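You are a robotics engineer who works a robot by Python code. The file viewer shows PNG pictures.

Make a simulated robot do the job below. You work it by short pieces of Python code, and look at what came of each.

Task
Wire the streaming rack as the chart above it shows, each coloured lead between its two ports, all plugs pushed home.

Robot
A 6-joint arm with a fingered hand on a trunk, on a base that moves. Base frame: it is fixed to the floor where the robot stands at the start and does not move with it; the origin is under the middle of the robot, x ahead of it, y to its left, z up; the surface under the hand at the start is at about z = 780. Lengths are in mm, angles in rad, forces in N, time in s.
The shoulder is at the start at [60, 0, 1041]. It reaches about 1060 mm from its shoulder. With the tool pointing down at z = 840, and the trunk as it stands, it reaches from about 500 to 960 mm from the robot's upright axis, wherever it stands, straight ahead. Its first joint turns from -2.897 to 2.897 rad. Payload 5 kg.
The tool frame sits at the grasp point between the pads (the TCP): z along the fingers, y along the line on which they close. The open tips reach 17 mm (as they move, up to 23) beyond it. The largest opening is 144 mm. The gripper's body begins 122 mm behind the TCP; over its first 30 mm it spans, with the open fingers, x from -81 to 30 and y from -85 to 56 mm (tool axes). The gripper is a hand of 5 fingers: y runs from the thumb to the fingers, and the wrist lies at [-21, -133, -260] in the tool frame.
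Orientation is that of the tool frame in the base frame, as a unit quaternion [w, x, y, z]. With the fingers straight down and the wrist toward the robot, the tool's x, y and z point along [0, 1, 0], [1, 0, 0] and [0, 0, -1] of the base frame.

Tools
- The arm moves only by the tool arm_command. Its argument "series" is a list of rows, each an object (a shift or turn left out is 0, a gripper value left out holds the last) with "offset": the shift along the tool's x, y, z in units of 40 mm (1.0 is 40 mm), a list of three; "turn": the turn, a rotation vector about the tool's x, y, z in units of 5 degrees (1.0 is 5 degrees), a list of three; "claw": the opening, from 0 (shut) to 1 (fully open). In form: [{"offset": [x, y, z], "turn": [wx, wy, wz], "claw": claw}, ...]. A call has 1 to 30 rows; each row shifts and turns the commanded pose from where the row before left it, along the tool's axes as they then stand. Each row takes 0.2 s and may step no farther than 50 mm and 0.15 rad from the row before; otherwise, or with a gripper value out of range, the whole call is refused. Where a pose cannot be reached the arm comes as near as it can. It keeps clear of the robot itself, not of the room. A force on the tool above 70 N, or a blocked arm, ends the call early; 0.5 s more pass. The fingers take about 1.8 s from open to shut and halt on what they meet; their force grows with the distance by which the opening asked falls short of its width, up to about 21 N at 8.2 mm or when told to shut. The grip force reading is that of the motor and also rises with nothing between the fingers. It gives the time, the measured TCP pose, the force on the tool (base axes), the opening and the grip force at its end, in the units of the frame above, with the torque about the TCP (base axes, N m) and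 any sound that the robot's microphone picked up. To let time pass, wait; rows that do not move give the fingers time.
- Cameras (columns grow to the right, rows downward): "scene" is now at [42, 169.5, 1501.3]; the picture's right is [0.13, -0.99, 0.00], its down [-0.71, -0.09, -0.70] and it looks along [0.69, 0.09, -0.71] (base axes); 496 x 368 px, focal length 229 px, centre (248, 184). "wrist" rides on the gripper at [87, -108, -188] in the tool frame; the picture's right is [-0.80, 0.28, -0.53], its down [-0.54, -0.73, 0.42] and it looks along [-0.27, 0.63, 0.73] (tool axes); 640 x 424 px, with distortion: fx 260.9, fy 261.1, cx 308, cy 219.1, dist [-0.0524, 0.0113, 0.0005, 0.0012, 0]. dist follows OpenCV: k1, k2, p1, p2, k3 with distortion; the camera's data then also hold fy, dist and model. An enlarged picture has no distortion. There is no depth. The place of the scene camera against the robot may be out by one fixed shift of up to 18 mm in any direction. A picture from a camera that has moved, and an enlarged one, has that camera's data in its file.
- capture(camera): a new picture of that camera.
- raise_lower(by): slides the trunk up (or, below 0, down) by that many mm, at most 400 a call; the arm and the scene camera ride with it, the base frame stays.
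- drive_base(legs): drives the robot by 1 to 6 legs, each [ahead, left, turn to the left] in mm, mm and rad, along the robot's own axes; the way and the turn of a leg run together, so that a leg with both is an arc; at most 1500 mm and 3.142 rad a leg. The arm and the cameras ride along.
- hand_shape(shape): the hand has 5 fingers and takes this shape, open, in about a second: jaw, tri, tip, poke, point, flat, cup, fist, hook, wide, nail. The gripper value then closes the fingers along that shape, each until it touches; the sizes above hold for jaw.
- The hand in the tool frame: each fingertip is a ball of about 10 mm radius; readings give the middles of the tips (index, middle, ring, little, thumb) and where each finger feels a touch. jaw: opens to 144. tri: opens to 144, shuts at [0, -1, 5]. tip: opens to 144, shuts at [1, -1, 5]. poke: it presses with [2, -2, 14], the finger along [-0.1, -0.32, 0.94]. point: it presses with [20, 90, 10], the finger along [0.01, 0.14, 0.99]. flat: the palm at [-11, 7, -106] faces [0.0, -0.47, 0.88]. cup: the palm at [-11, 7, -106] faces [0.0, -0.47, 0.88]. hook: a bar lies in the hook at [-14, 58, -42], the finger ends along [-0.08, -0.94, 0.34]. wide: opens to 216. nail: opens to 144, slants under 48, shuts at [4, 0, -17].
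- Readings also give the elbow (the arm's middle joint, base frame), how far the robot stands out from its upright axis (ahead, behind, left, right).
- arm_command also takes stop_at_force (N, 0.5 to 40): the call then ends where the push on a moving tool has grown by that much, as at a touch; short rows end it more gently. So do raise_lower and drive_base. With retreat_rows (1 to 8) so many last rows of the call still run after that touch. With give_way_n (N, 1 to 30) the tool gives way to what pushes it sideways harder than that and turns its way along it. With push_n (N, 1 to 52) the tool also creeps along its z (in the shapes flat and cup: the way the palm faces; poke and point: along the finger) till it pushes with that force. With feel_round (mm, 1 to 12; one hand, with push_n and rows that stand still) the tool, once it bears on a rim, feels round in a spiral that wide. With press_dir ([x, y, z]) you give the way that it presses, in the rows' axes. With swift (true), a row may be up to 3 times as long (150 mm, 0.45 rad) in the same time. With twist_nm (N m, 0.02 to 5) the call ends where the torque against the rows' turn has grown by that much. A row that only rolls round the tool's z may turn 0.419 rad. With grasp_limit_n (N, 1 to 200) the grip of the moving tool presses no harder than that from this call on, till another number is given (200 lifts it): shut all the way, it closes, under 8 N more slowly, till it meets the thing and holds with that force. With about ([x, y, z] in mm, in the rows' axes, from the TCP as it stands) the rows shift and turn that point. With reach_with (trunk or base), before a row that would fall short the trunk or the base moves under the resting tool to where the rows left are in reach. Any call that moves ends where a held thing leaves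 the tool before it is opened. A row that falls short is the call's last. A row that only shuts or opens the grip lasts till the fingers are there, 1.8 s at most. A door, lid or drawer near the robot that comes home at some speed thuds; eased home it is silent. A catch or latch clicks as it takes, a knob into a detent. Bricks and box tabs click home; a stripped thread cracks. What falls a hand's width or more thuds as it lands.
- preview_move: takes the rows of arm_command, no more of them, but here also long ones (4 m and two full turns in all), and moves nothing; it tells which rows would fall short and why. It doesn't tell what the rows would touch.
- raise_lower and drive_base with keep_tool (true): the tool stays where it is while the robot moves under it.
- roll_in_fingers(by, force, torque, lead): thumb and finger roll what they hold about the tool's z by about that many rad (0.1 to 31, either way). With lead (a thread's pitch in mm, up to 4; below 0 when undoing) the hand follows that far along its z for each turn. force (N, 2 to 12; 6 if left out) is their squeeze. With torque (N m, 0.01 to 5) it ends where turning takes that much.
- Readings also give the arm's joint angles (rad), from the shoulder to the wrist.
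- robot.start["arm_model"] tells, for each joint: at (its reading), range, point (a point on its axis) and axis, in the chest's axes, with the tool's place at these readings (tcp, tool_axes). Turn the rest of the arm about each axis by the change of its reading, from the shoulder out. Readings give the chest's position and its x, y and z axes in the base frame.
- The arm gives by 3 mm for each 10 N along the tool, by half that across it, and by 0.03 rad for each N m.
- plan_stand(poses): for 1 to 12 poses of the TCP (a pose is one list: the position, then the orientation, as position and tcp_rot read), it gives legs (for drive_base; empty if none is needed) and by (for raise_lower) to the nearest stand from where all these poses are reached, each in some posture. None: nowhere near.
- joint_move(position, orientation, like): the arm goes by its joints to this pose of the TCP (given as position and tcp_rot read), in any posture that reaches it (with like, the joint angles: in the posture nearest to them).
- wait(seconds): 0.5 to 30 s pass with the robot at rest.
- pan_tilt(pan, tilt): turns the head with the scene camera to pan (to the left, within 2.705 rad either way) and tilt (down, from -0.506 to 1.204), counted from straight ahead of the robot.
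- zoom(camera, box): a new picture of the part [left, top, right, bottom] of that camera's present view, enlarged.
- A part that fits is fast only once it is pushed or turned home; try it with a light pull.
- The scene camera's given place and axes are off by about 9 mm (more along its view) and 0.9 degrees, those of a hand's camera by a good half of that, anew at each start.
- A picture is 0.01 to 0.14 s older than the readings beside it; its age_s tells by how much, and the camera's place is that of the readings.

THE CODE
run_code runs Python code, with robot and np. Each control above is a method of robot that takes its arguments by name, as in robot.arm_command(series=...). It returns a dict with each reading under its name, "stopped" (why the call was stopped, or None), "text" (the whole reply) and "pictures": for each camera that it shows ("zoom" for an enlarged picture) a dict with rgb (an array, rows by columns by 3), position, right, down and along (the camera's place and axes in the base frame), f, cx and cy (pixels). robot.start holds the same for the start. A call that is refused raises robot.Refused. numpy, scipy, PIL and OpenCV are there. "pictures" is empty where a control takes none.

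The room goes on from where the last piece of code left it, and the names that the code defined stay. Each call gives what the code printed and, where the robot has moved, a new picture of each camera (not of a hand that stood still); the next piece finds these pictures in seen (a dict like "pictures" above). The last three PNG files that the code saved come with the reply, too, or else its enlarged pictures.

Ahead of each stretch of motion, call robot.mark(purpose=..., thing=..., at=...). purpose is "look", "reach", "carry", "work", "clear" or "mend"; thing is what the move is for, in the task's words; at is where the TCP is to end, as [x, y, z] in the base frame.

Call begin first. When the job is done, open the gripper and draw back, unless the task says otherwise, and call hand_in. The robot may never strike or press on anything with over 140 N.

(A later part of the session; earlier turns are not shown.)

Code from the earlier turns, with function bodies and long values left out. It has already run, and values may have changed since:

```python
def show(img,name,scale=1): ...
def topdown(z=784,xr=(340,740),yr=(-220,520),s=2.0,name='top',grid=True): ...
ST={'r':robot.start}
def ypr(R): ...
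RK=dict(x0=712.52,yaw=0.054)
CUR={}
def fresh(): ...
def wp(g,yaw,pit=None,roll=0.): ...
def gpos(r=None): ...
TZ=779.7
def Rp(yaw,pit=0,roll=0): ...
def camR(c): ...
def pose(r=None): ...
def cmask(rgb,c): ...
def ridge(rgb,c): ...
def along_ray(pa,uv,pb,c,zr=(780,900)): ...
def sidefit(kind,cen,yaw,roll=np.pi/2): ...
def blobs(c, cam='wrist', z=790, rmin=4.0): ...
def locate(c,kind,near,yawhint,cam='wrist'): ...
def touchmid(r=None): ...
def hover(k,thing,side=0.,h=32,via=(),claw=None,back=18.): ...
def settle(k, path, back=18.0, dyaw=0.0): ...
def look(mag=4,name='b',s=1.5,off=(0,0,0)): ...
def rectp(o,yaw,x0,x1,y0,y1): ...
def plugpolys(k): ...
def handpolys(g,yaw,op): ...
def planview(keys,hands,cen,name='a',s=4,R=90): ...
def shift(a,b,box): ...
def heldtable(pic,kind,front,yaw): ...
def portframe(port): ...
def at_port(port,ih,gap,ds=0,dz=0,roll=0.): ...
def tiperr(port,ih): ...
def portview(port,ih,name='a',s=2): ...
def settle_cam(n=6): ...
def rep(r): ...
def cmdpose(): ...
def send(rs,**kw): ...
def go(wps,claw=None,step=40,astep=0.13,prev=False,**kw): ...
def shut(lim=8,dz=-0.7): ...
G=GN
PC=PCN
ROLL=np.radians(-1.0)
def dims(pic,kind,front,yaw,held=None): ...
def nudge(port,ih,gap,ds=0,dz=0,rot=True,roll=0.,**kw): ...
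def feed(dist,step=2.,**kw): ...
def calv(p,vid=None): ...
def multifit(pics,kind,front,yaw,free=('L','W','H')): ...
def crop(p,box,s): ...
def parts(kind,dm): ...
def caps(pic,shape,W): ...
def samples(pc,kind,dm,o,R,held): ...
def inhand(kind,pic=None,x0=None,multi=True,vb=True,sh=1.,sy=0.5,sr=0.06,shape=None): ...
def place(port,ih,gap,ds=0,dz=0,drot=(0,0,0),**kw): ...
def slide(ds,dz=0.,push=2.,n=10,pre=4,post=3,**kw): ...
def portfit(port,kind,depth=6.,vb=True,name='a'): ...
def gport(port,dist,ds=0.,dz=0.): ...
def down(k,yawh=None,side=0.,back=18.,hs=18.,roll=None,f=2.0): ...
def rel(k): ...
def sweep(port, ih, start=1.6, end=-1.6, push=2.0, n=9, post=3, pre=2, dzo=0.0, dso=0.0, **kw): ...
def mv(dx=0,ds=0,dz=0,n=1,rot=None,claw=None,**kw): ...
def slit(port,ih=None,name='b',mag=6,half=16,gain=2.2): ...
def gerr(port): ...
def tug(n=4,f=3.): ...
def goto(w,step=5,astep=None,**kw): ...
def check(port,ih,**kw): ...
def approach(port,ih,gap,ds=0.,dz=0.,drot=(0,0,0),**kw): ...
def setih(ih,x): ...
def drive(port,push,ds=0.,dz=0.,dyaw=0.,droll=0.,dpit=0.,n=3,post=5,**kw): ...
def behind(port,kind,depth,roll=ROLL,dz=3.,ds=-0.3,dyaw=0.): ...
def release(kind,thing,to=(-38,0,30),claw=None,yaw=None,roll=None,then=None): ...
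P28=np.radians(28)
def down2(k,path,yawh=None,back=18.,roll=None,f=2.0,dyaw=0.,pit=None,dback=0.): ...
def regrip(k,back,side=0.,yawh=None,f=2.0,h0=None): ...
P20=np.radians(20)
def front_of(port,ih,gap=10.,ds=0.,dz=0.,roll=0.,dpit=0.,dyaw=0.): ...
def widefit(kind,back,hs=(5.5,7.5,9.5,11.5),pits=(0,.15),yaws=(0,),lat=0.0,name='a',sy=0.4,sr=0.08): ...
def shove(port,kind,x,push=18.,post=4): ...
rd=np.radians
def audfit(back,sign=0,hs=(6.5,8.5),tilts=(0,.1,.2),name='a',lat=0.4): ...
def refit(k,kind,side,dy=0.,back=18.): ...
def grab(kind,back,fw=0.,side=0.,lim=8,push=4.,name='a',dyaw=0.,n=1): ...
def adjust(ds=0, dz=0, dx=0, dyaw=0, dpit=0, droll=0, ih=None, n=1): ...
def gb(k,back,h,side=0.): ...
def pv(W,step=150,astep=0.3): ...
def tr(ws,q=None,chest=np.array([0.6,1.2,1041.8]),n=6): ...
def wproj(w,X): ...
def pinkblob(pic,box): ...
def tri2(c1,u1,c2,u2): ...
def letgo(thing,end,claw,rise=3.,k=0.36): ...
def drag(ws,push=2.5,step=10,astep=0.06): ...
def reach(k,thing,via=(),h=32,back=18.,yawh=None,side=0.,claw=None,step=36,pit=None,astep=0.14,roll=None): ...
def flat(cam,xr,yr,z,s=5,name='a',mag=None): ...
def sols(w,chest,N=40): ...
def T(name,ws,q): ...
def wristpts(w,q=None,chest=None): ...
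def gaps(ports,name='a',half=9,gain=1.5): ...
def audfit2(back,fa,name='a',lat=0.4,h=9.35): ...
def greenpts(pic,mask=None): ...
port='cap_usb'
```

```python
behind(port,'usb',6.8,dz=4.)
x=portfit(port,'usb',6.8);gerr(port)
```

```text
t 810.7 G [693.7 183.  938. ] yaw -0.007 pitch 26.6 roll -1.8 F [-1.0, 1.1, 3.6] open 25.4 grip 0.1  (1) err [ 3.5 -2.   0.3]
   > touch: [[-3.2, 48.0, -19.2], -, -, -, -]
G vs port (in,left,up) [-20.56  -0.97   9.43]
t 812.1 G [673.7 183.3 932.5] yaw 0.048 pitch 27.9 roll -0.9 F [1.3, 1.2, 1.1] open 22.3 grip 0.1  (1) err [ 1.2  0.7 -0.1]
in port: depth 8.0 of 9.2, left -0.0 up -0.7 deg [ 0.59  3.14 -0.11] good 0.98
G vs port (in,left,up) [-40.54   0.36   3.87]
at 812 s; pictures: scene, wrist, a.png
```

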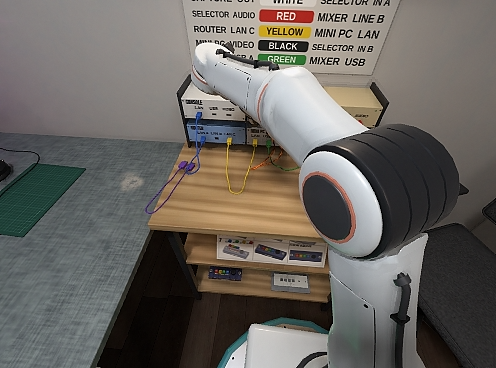

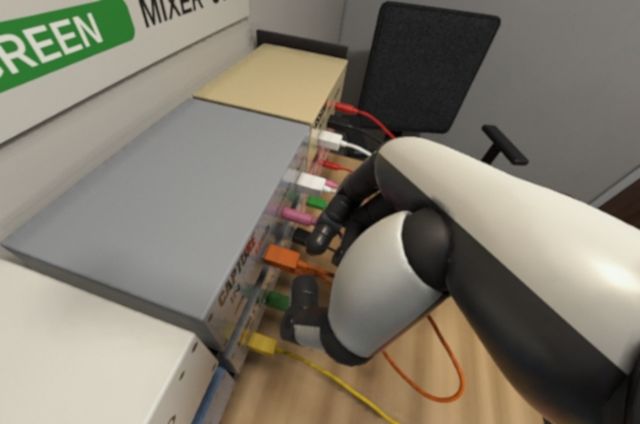

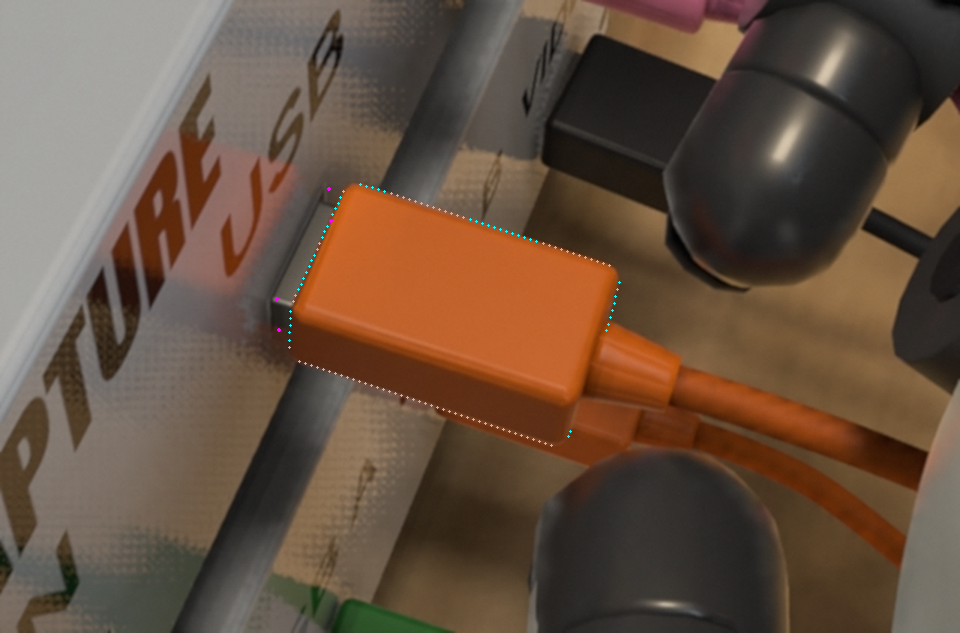

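```python
x[0]=7.2
x=shove(port,'usb',x,push=17.,post=5)
```

```text
G vs port (in,left,up) [-40.54   0.36   3.87]
shift [-1.36 -0.26  0.37]
t 814.0 G [670.  183.8 931.3] yaw 0.047 pitch 27.9 roll -0.7 F [-1.7, -0.6, -0.4] open 0.3 grip 4.5  (1) err [-1.2  1.6 -1.7]
   > touch: [[6.1, 0.6, -10.7], -, -, -, [7.1, -2.8, -11.0]]
G vs port (in,left,up) [-44.24   1.02   2.66]
t 816.3 G [675.7 182.9 934.4] yaw 0.051 pitch 28.0 roll -0.6 F [-28.5, -8.1, -3.8] open 0.3 grip 19.1  (3) err 
   > mean force: [-14.72, -2.71, -0.58]
   > touch: [[14.0, 3.6, -5.4], -, -, -, [11.1, -4.2, -7.5]]
   > heard: snap
G vs port (in,left,up) [-38.59  -0.16   5.78]
in port: depth 10.3 of 9.2, left 0.1 up -1.0 deg [0.62 0.75 0.06] good 0.99
at 817 s; pictures: scene, wrist, a.png
```

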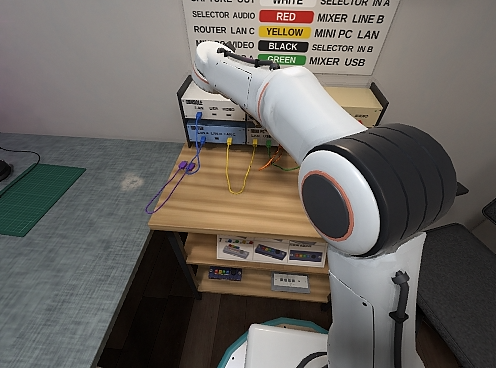

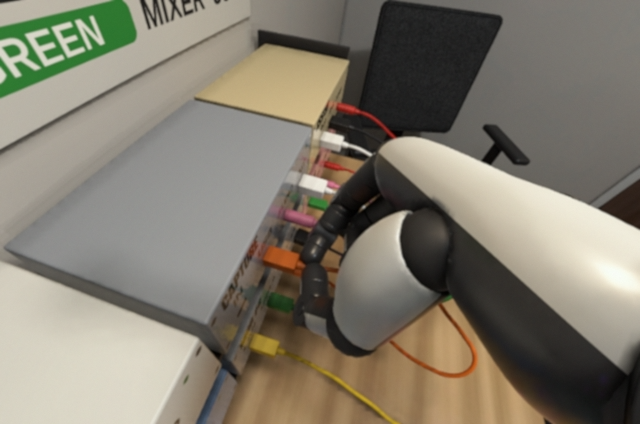

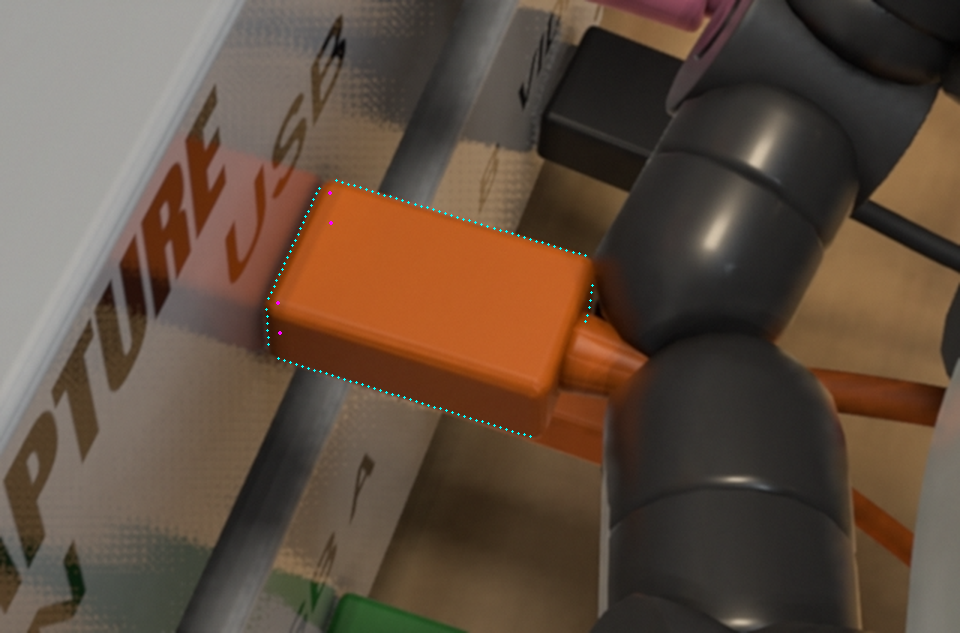

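```python
robot.mark(purpose='clear',thing='orange plug',at=[650.,200.,960.])
R=pose()[1];ST['cmd']=None;Rr=Rp(RK['yaw']);v=lambda d:[float(x) for x in R.T@(Rr@np.array(d,float))/40];c=15/144
send([{'offset':v([-5.5,0,0]),'claw':c},{'offset':v([-3.,0,0]),'claw':c},{'claw':c},{'offset':v([0,0,3]),'claw':c}],grasp_limit_n=14)
ST['cmd']=None;g0=gpos();a=ypr(pose()[1])
go([wp(g0+Rr@[-1,1,16],a[0],a[1],a[2]),wp(g0+Rr@[-6,22,40],0.03,rd(24),ROLL)],step=14,claw=18)
gaps(['cap_usb','cap_aud','cap_out','pc_lan','pc_a','pc_b'])
topdown(xr=(340,740),yr=(180,560),s=2.4,name='b')
```

```text
t 818.6 G [672.5 182.5 937.8] yaw 0.050 pitch 27.9 roll -0.7 F [0.1, -0.1, 0.1] open 16.0 grip 0.1  (1) err [ 5.3 -0.   0.4]
t 820.2 G [665.9 203.  977.3] yaw 0.032 pitch 24.1 roll -1.1 F [0.9, 0.0, -0.3] open 17.7 grip 0.2  (1) err [ 0.5 -1.2 -0.5]
at 820 s; pictures: scene, wrist, a.png, b.png
```

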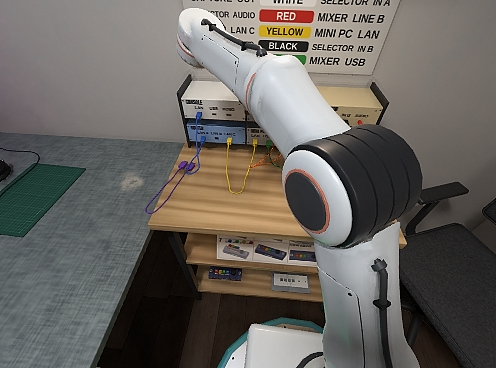

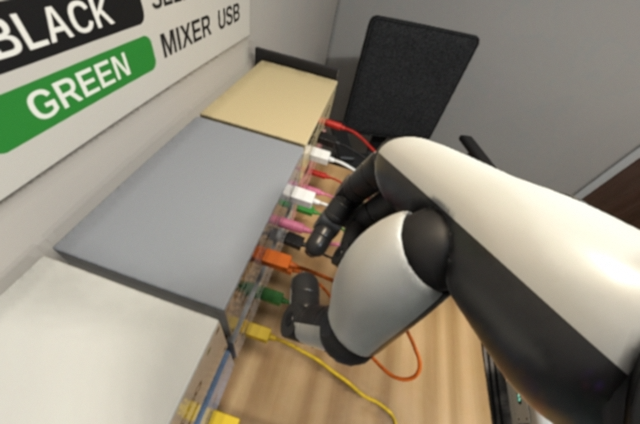

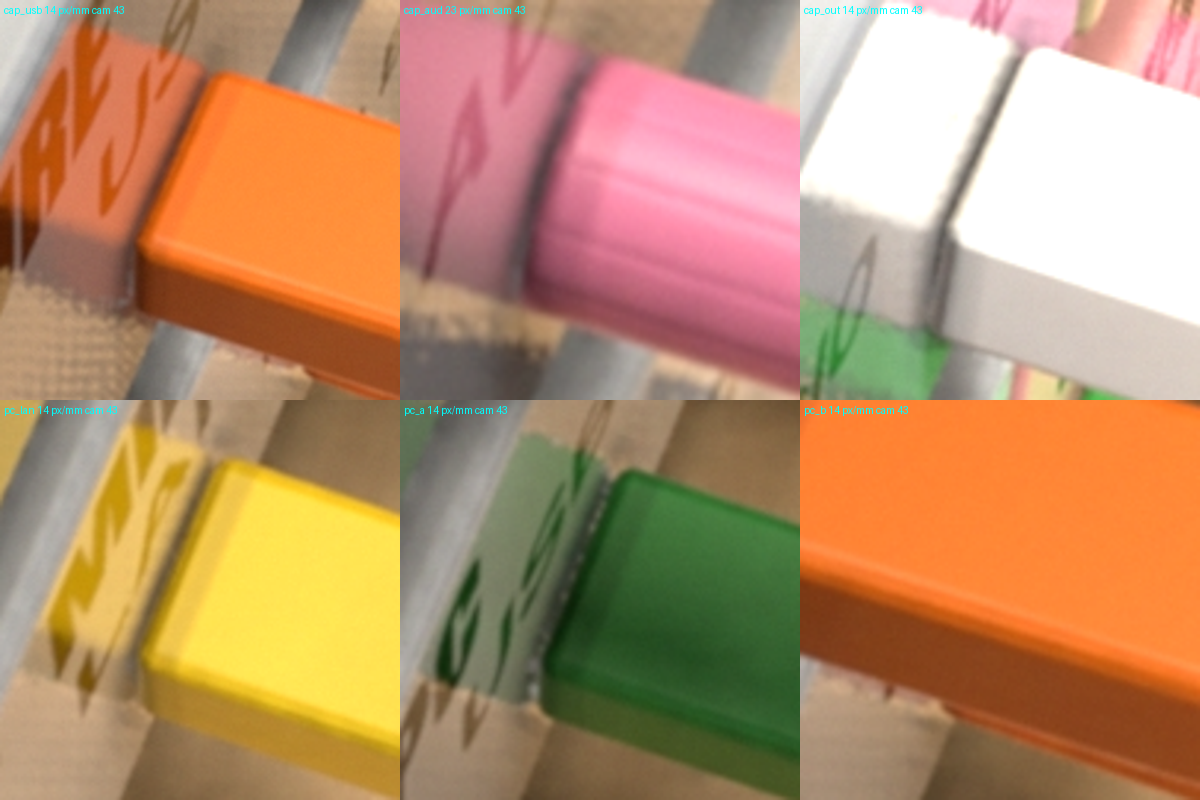

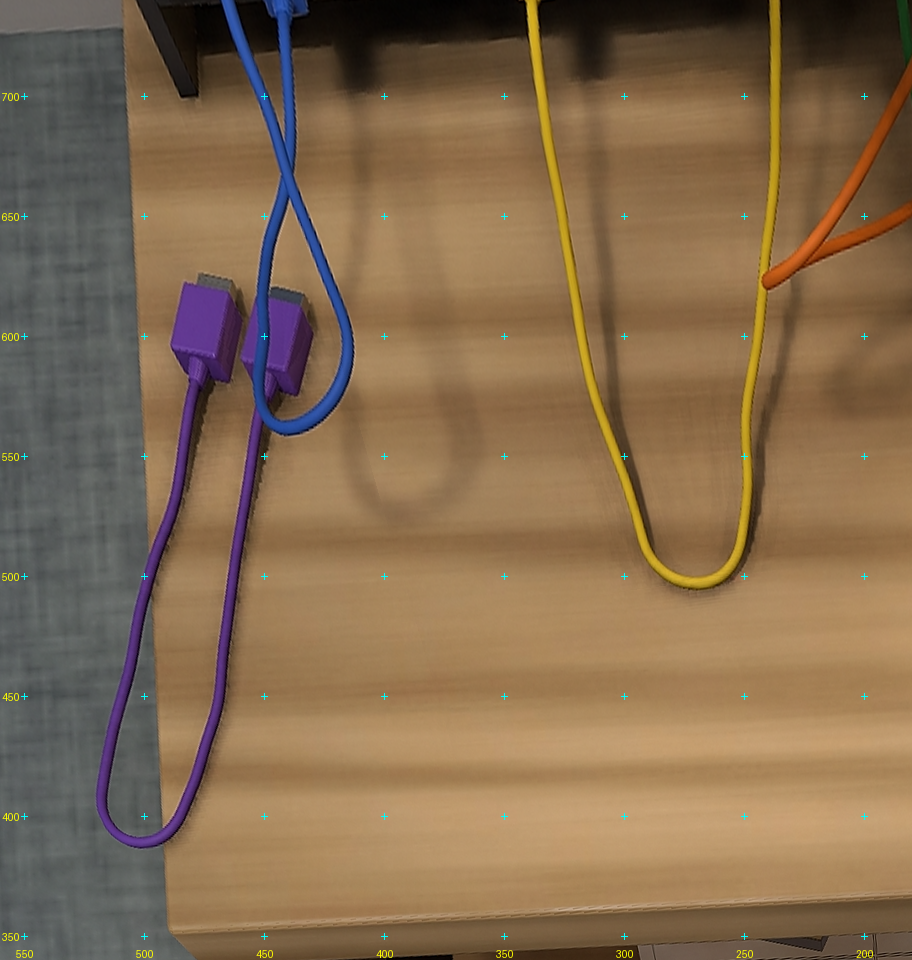

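```python
qc=np.array(ST['r']['joint angles']);ch=np.array(ST['r']['chest position']);PIT=P20;RL=rd(2.5)
W=[wp([540,300,965],0.0,rd(22),ROLL),wp([462,420,915],-0.1,PIT,rd(1)),wp([468,472,838],-0.15,PIT,RL),wp([512,475,812],-0.15,PIT,RL)]
D=[wp([520,475,795],-0.15,PIT,RL),wp([470,440,795],0.1,PIT,RL),wp([415,385,795],0.35,PIT,RL),wp([475,380,792],0.4,P28,ROLL)]
q=qc
for w in W+D:
    q,e=tr([w],q,chest=ch,n=5);print(np.round(q,2),'%.0f'%e)
for g,y_ in (([455,425,792],1.6),([455,425,792],2.0),([455,425,792],2.3)):
    q,e=tr([wp(g,y_,rd(22),ROLL)],q,chest=ch,n=10);print(y_,np.round(q,2),'%.0f'%e)
pv(W+D[:3],step=40,astep=0.14)
```

```text
[-0.87  0.35  0.    1.28 -1.53  2.28  1.67] 0
[-1.07  0.58  0.    1.04 -1.63  2.61  1.68] 0
[-1.09  0.78  0.    0.9  -1.51  2.53  1.85] 0
[-1.03  0.89  0.    0.76 -1.52  2.51  1.81] 0
[-1.02  0.92  0.    0.77 -1.47  2.46  1.86] 0
[-1.08  0.57  0.    1.34 -1.22  1.98  2.12] 0
[-1.14  0.26  0.    1.79 -1.15  1.68  2.19] 0
[-1.09  0.29  0.    1.82 -1.29  1.54  2.32] 0
1.6 [-0.87 -0.01  0.    2.15 -0.88  0.44  1.48] 0
2.0 [-0.69  0.02  0.    2.12  0.39  0.33 -0.1 ] 0
2.3 [-0.59  0.1   0.    2.03  0.72  0.6  -0.83] 0
17 every row is in reach
at 820 s; pictures: scene, wrist
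```

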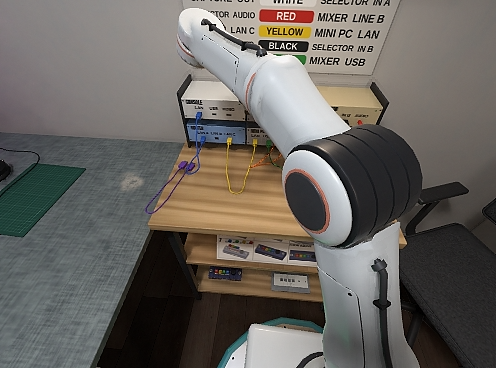

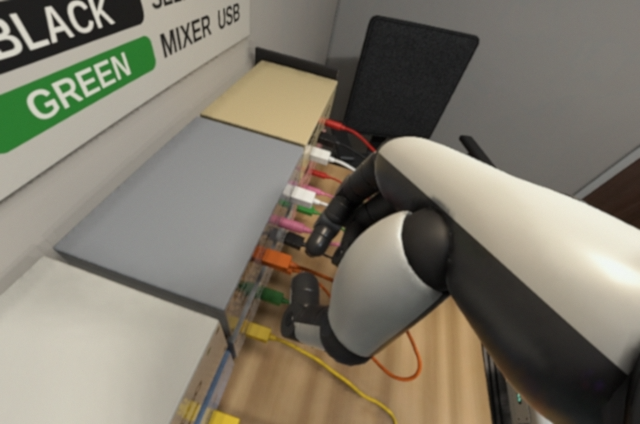

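```python
robot.mark(purpose='reach',thing='purple lead',at=[520.,475.,778.])
W[-1]=wp([515,474,808],-0.15,PIT,RL)
go(W,step=32,astep=0.12,claw=11)
p,R=pose();print([np.round(p+R@np.array(ST['r']['fingertips'][i])-[0,0,TZ],1) for i in (0,4)])
fresh();flat('wrist',(440,640),(380,540),TZ+2,s=4.5,name='a');show(CUR['wrist']['rgb'],'b',1.6)
```

```text
t 823.9 G [511.6 471.9 808.2] yaw -0.149 pitch 20.0 roll 2.5 F [0.5, 0.9, -0.1] open 10.7 grip 0.0  (1) err [-3.4 -2.1  0.2]
[array([512.2, 454.6,  26.8]), array([513.4, 488.1,  30.1])]
at 824 s; pictures: scene, wrist, a.png, b.png
```

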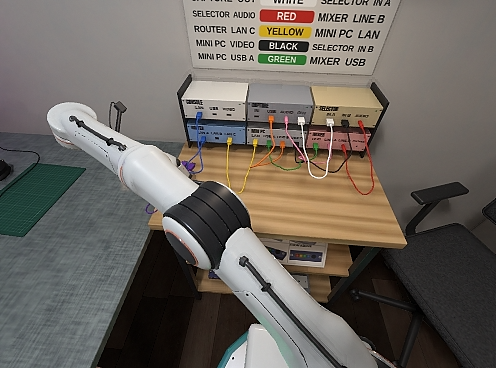

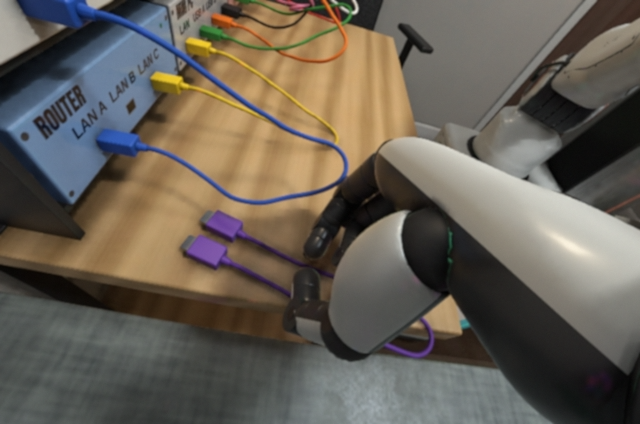

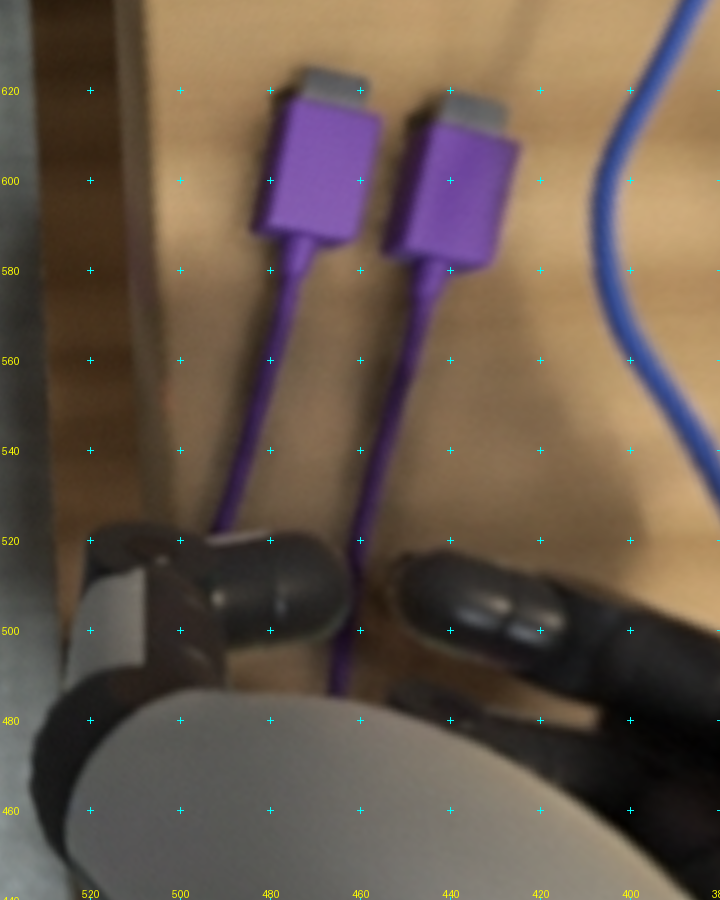

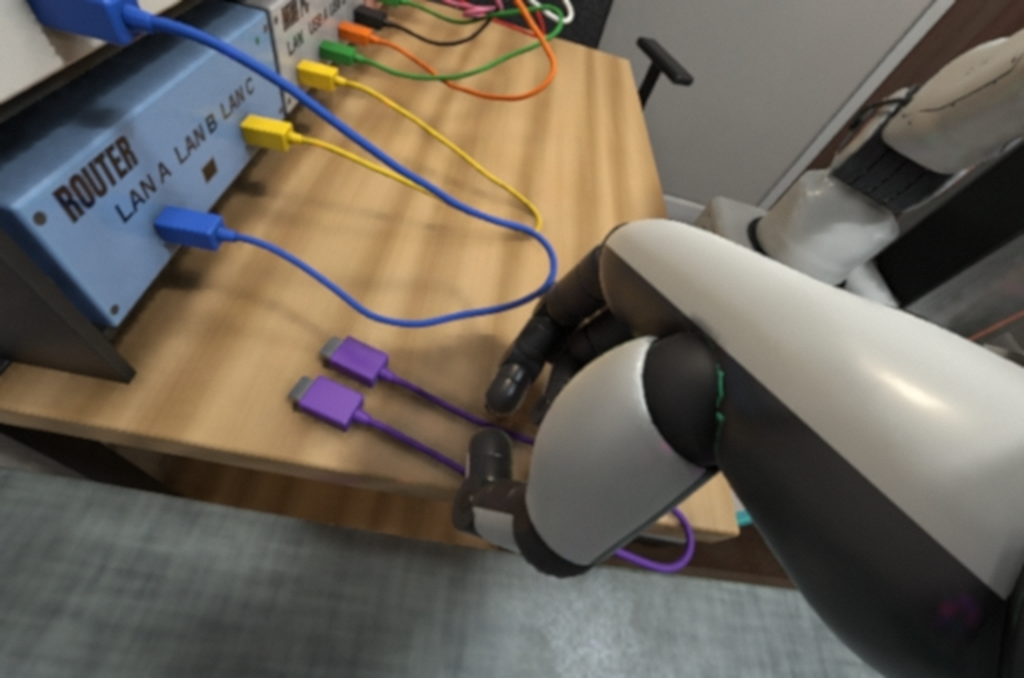

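```python
RL=rd(1.8)
go([wp([521.5,477,800],-0.15,PIT,RL)],step=8,claw=8.5)
p,R=pose();print([np.round(p+R@np.array(ST['r']['fingertips'][i])-[0,0,TZ],1) for i in (0,4)])
t=p+R@np.array(ST['r']['fingertips'][0]);dd=np.array([521,460.2,0])-t;dd[2]=0
go([wp(np.array([521.5,477,790])+np.clip(dd,-2,2),-0.15,PIT,RL)],step=4,stop_at_force=2.5)
p,R=pose();print(gpos()[2]-TZ,[np.round(p+R@np.array(ST['r']['fingertips'][i])-[0,0,TZ],1) for i in (0,4)])
fresh();look(4,'a',1.4)
```

```text
t 825.0 G [519.5 476.3 799. ] yaw -0.150 pitch 20.1 roll 1.9 F [0.5, 0.8, 0.3] open 8.9 grip 0.1  (1) err [-2.  -0.7 -1. ]
[array([519.1, 460.8,  19.2]), array([521.4, 492.5,  20.7])]
t 826.3 G [520.8 476.8 793.5] yaw -0.150 pitch 20.0 roll 2.0 F [-1.0, -1.0, 2.2] open 9.7 grip 0.0 STOP (1) err 
   > stopped in row 4: the force on the tool changed by as much as was asked
13.827916534490214 [array([520.9, 461. ,  13.1]), array([522.7, 493. ,  15.3])]
at 826 s; pictures: scene, wrist, a.png
```

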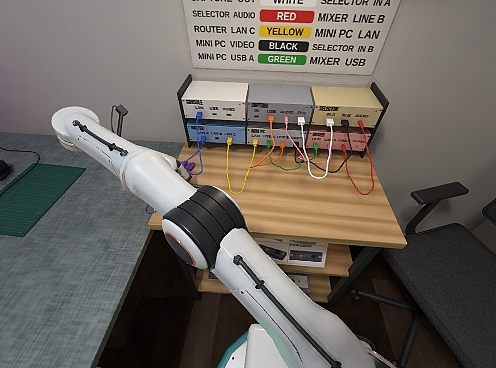

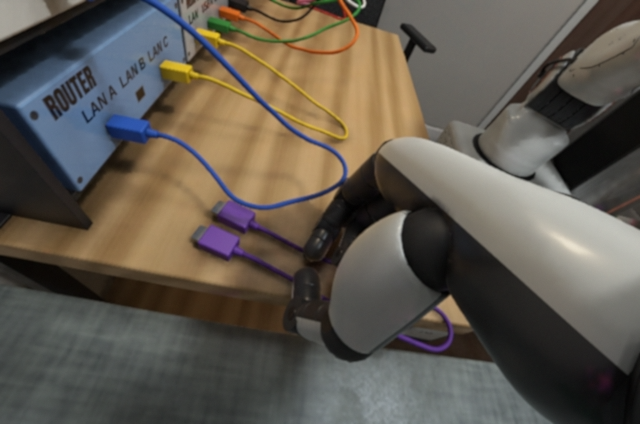

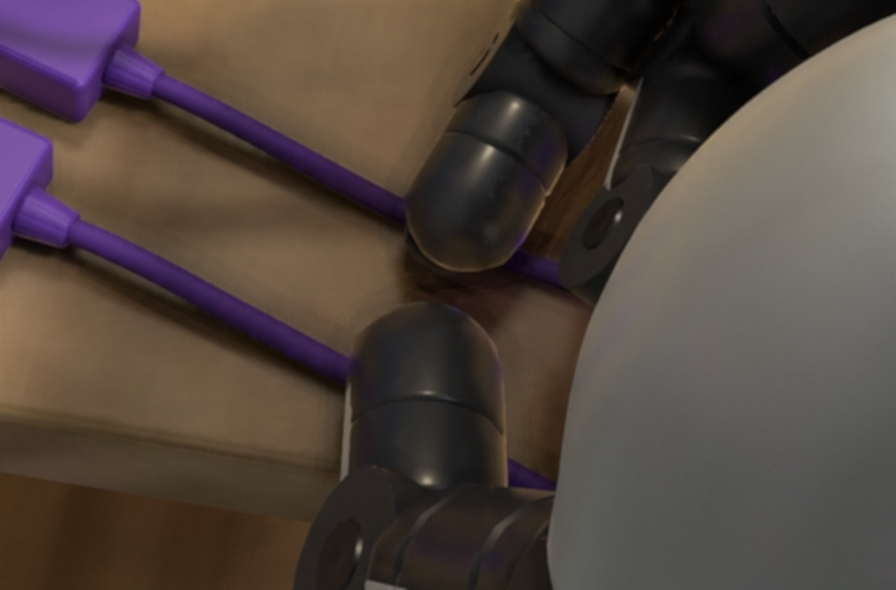

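```python
g0=gpos()
robot.mark(purpose='work',thing='purple lead (slide it into the open)',at=[420.,395.,778.])
drag([wp(g0+[-52,-32,0],-0.02,PIT,RL)],push=4.0,step=11)
fresh();flat('wrist',(340,640),(300,560),TZ+2,s=3.2,name='a')
```

```text
t 828.2 G [469.  444.7 794.8] yaw -0.016 pitch 20.0 roll 1.7 F [1.2, 1.0, 2.9] open 9.0 grip 0.0  (1) err
at 828 s; pictures: scene, wrist, a.png
```

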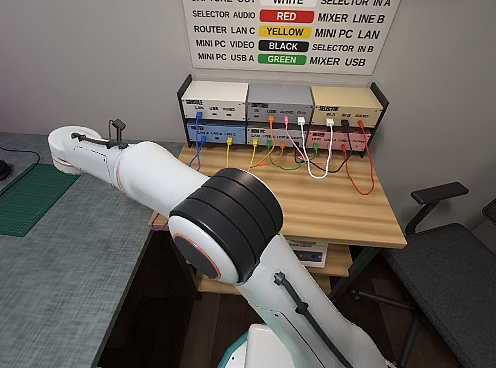

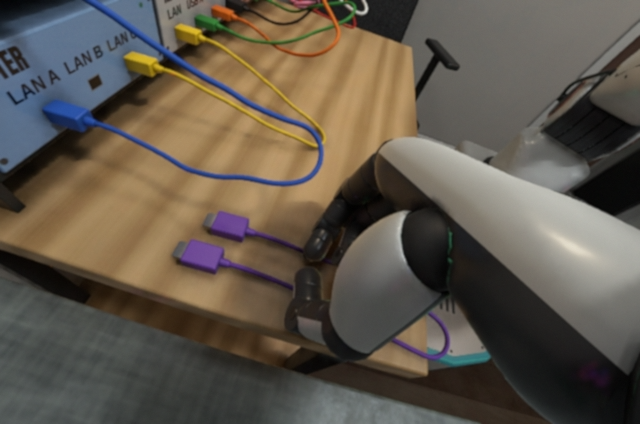

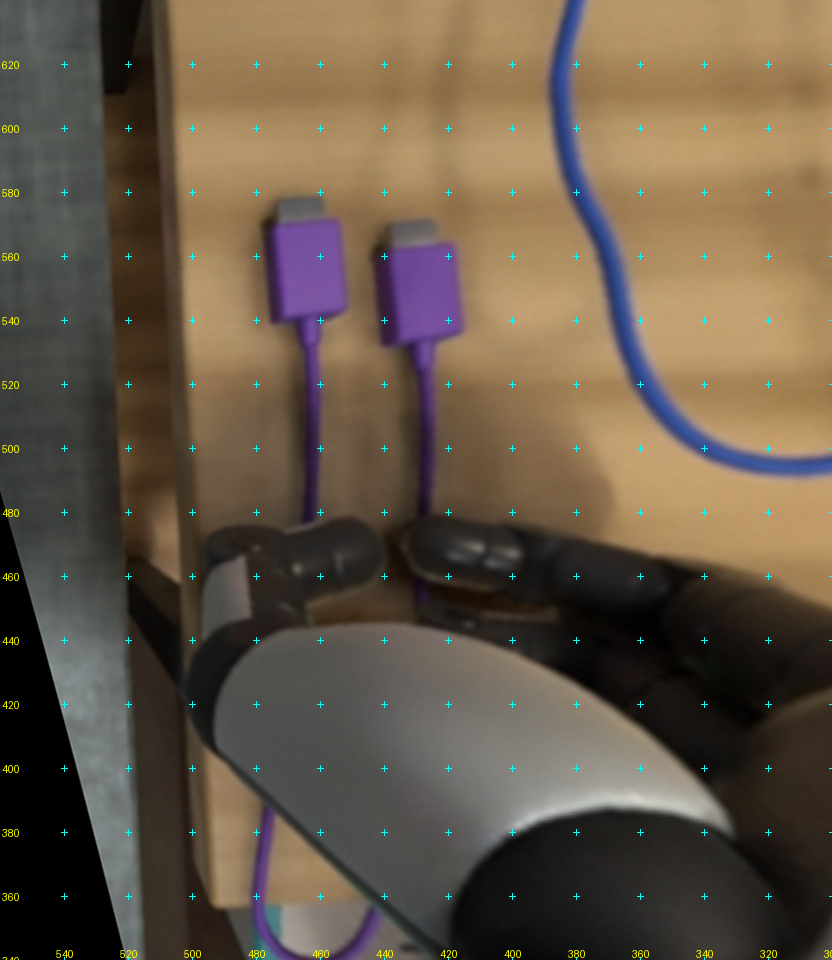

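```python
g0=gpos()
drag([wp(g0+[-42,-28,0],0.1,PIT,RL)],push=4.0,step=11)
g0=gpos();RL2=rd(-4.5)
drag([wp(g0+[0,0,1.8],0.1,PIT,RL2),wp(g0+[-50,-8,1.8],0.12,PIT,RL2)],push=3.0,step=11,astep=0.06)
fresh();flat('wrist',(300,600),(300,560),TZ+2,s=3.2,name='a');show(CUR['wrist']['rgb'],'b',1.6)
```

```text
t 829.9 G [427.  415.7 794.3] yaw 0.096 pitch 20.0 roll 1.8 F [2.0, 0.4, 3.2] open 9.0 grip 0.0  (1) err 
t 832.0 G [376.  408.  791.5] yaw 0.120 pitch 20.0 roll -4.5 F [0.2, -1.0, 2.6] open 9.1 grip 0.1  (1) err 
   > touch: [-, -, -, -, [-4.7, -19.2, -8.1]]
at 832 s; pictures: scene, wrist, a.png, b.png
```

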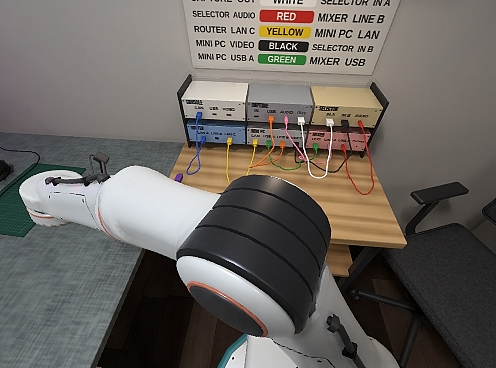

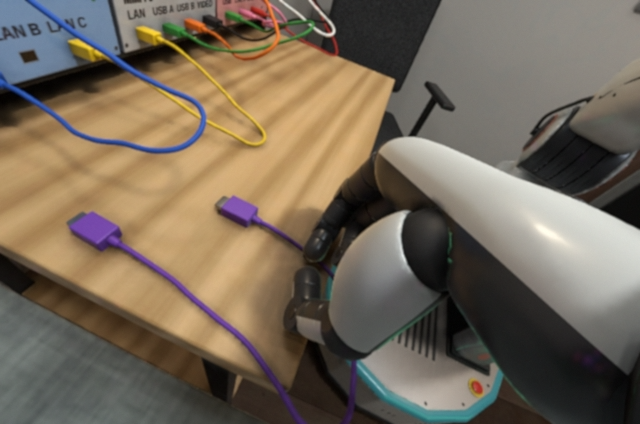

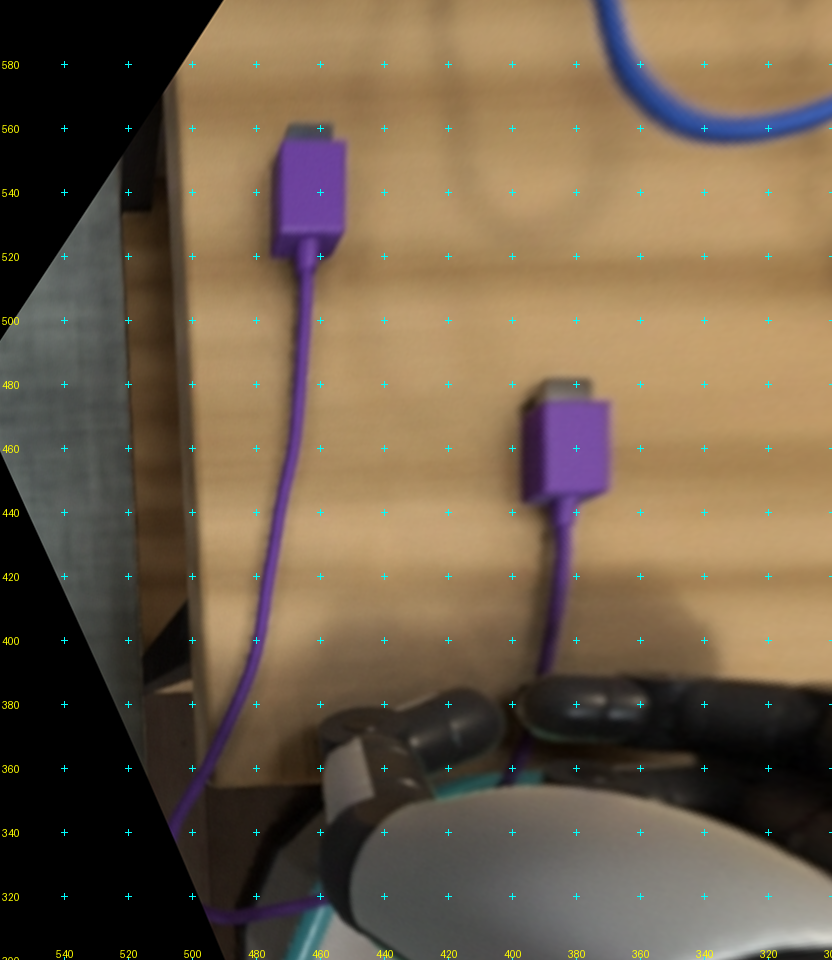

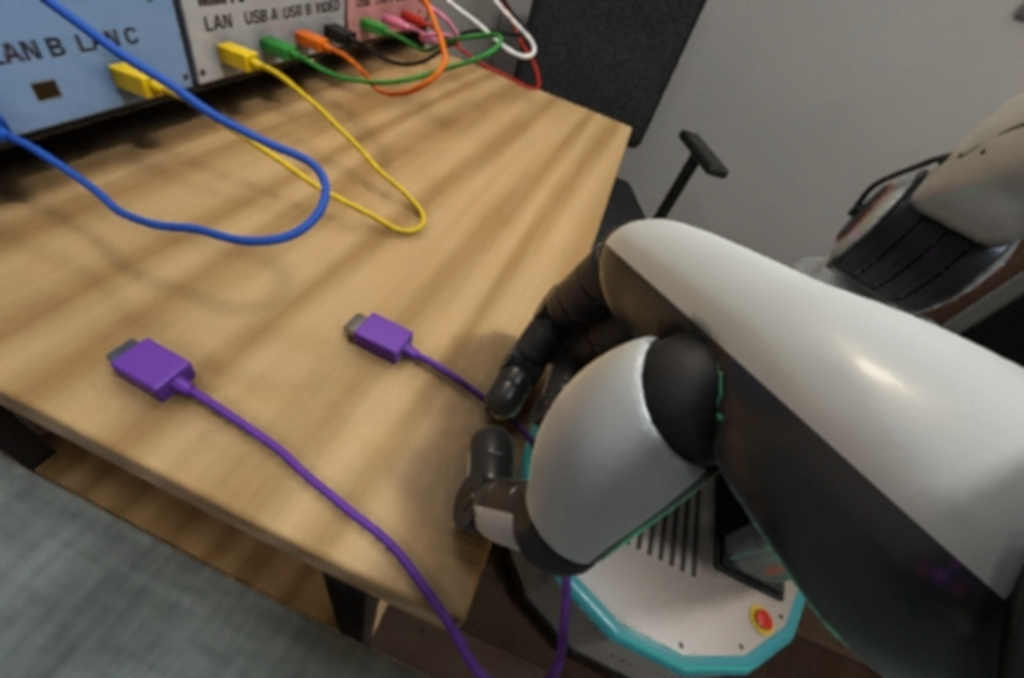

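```python
import linecache
fresh();topdown(xr=(300,720),yr=(200,560),s=2.5,name='a');show(CUR['wrist']['rgb'],'b',1.6);show(CUR['scene']['rgb'],'c',2)
print(gpos(),ypr(pose()[1]),ST['r']['opening'],G,PC,PIT,P20,P28,ROLL)
ks=sorted([k for k in linecache.cache if k.startswith('code')],key=lambda s:int(s[4:]) if s[4:].isdigit() else -1)
print(ks[-5:])
```

```text
[376.   407.97 791.54] (np.float64(0.11965618668044876), np.float64(0.3493859740800602), np.float64(-0.0783199295547168)) 9.1 [  2.8  -0.2 -16.6] [  3.6  -1.1 -16.8] 0.3490658503988659 0.3490658503988659 0.4886921905584123 -0.017453292519943295
['code416', 'code417', 'code418', 'code419', 'code420']
at 832 s; pictures: a.png, b.png, c.png
```

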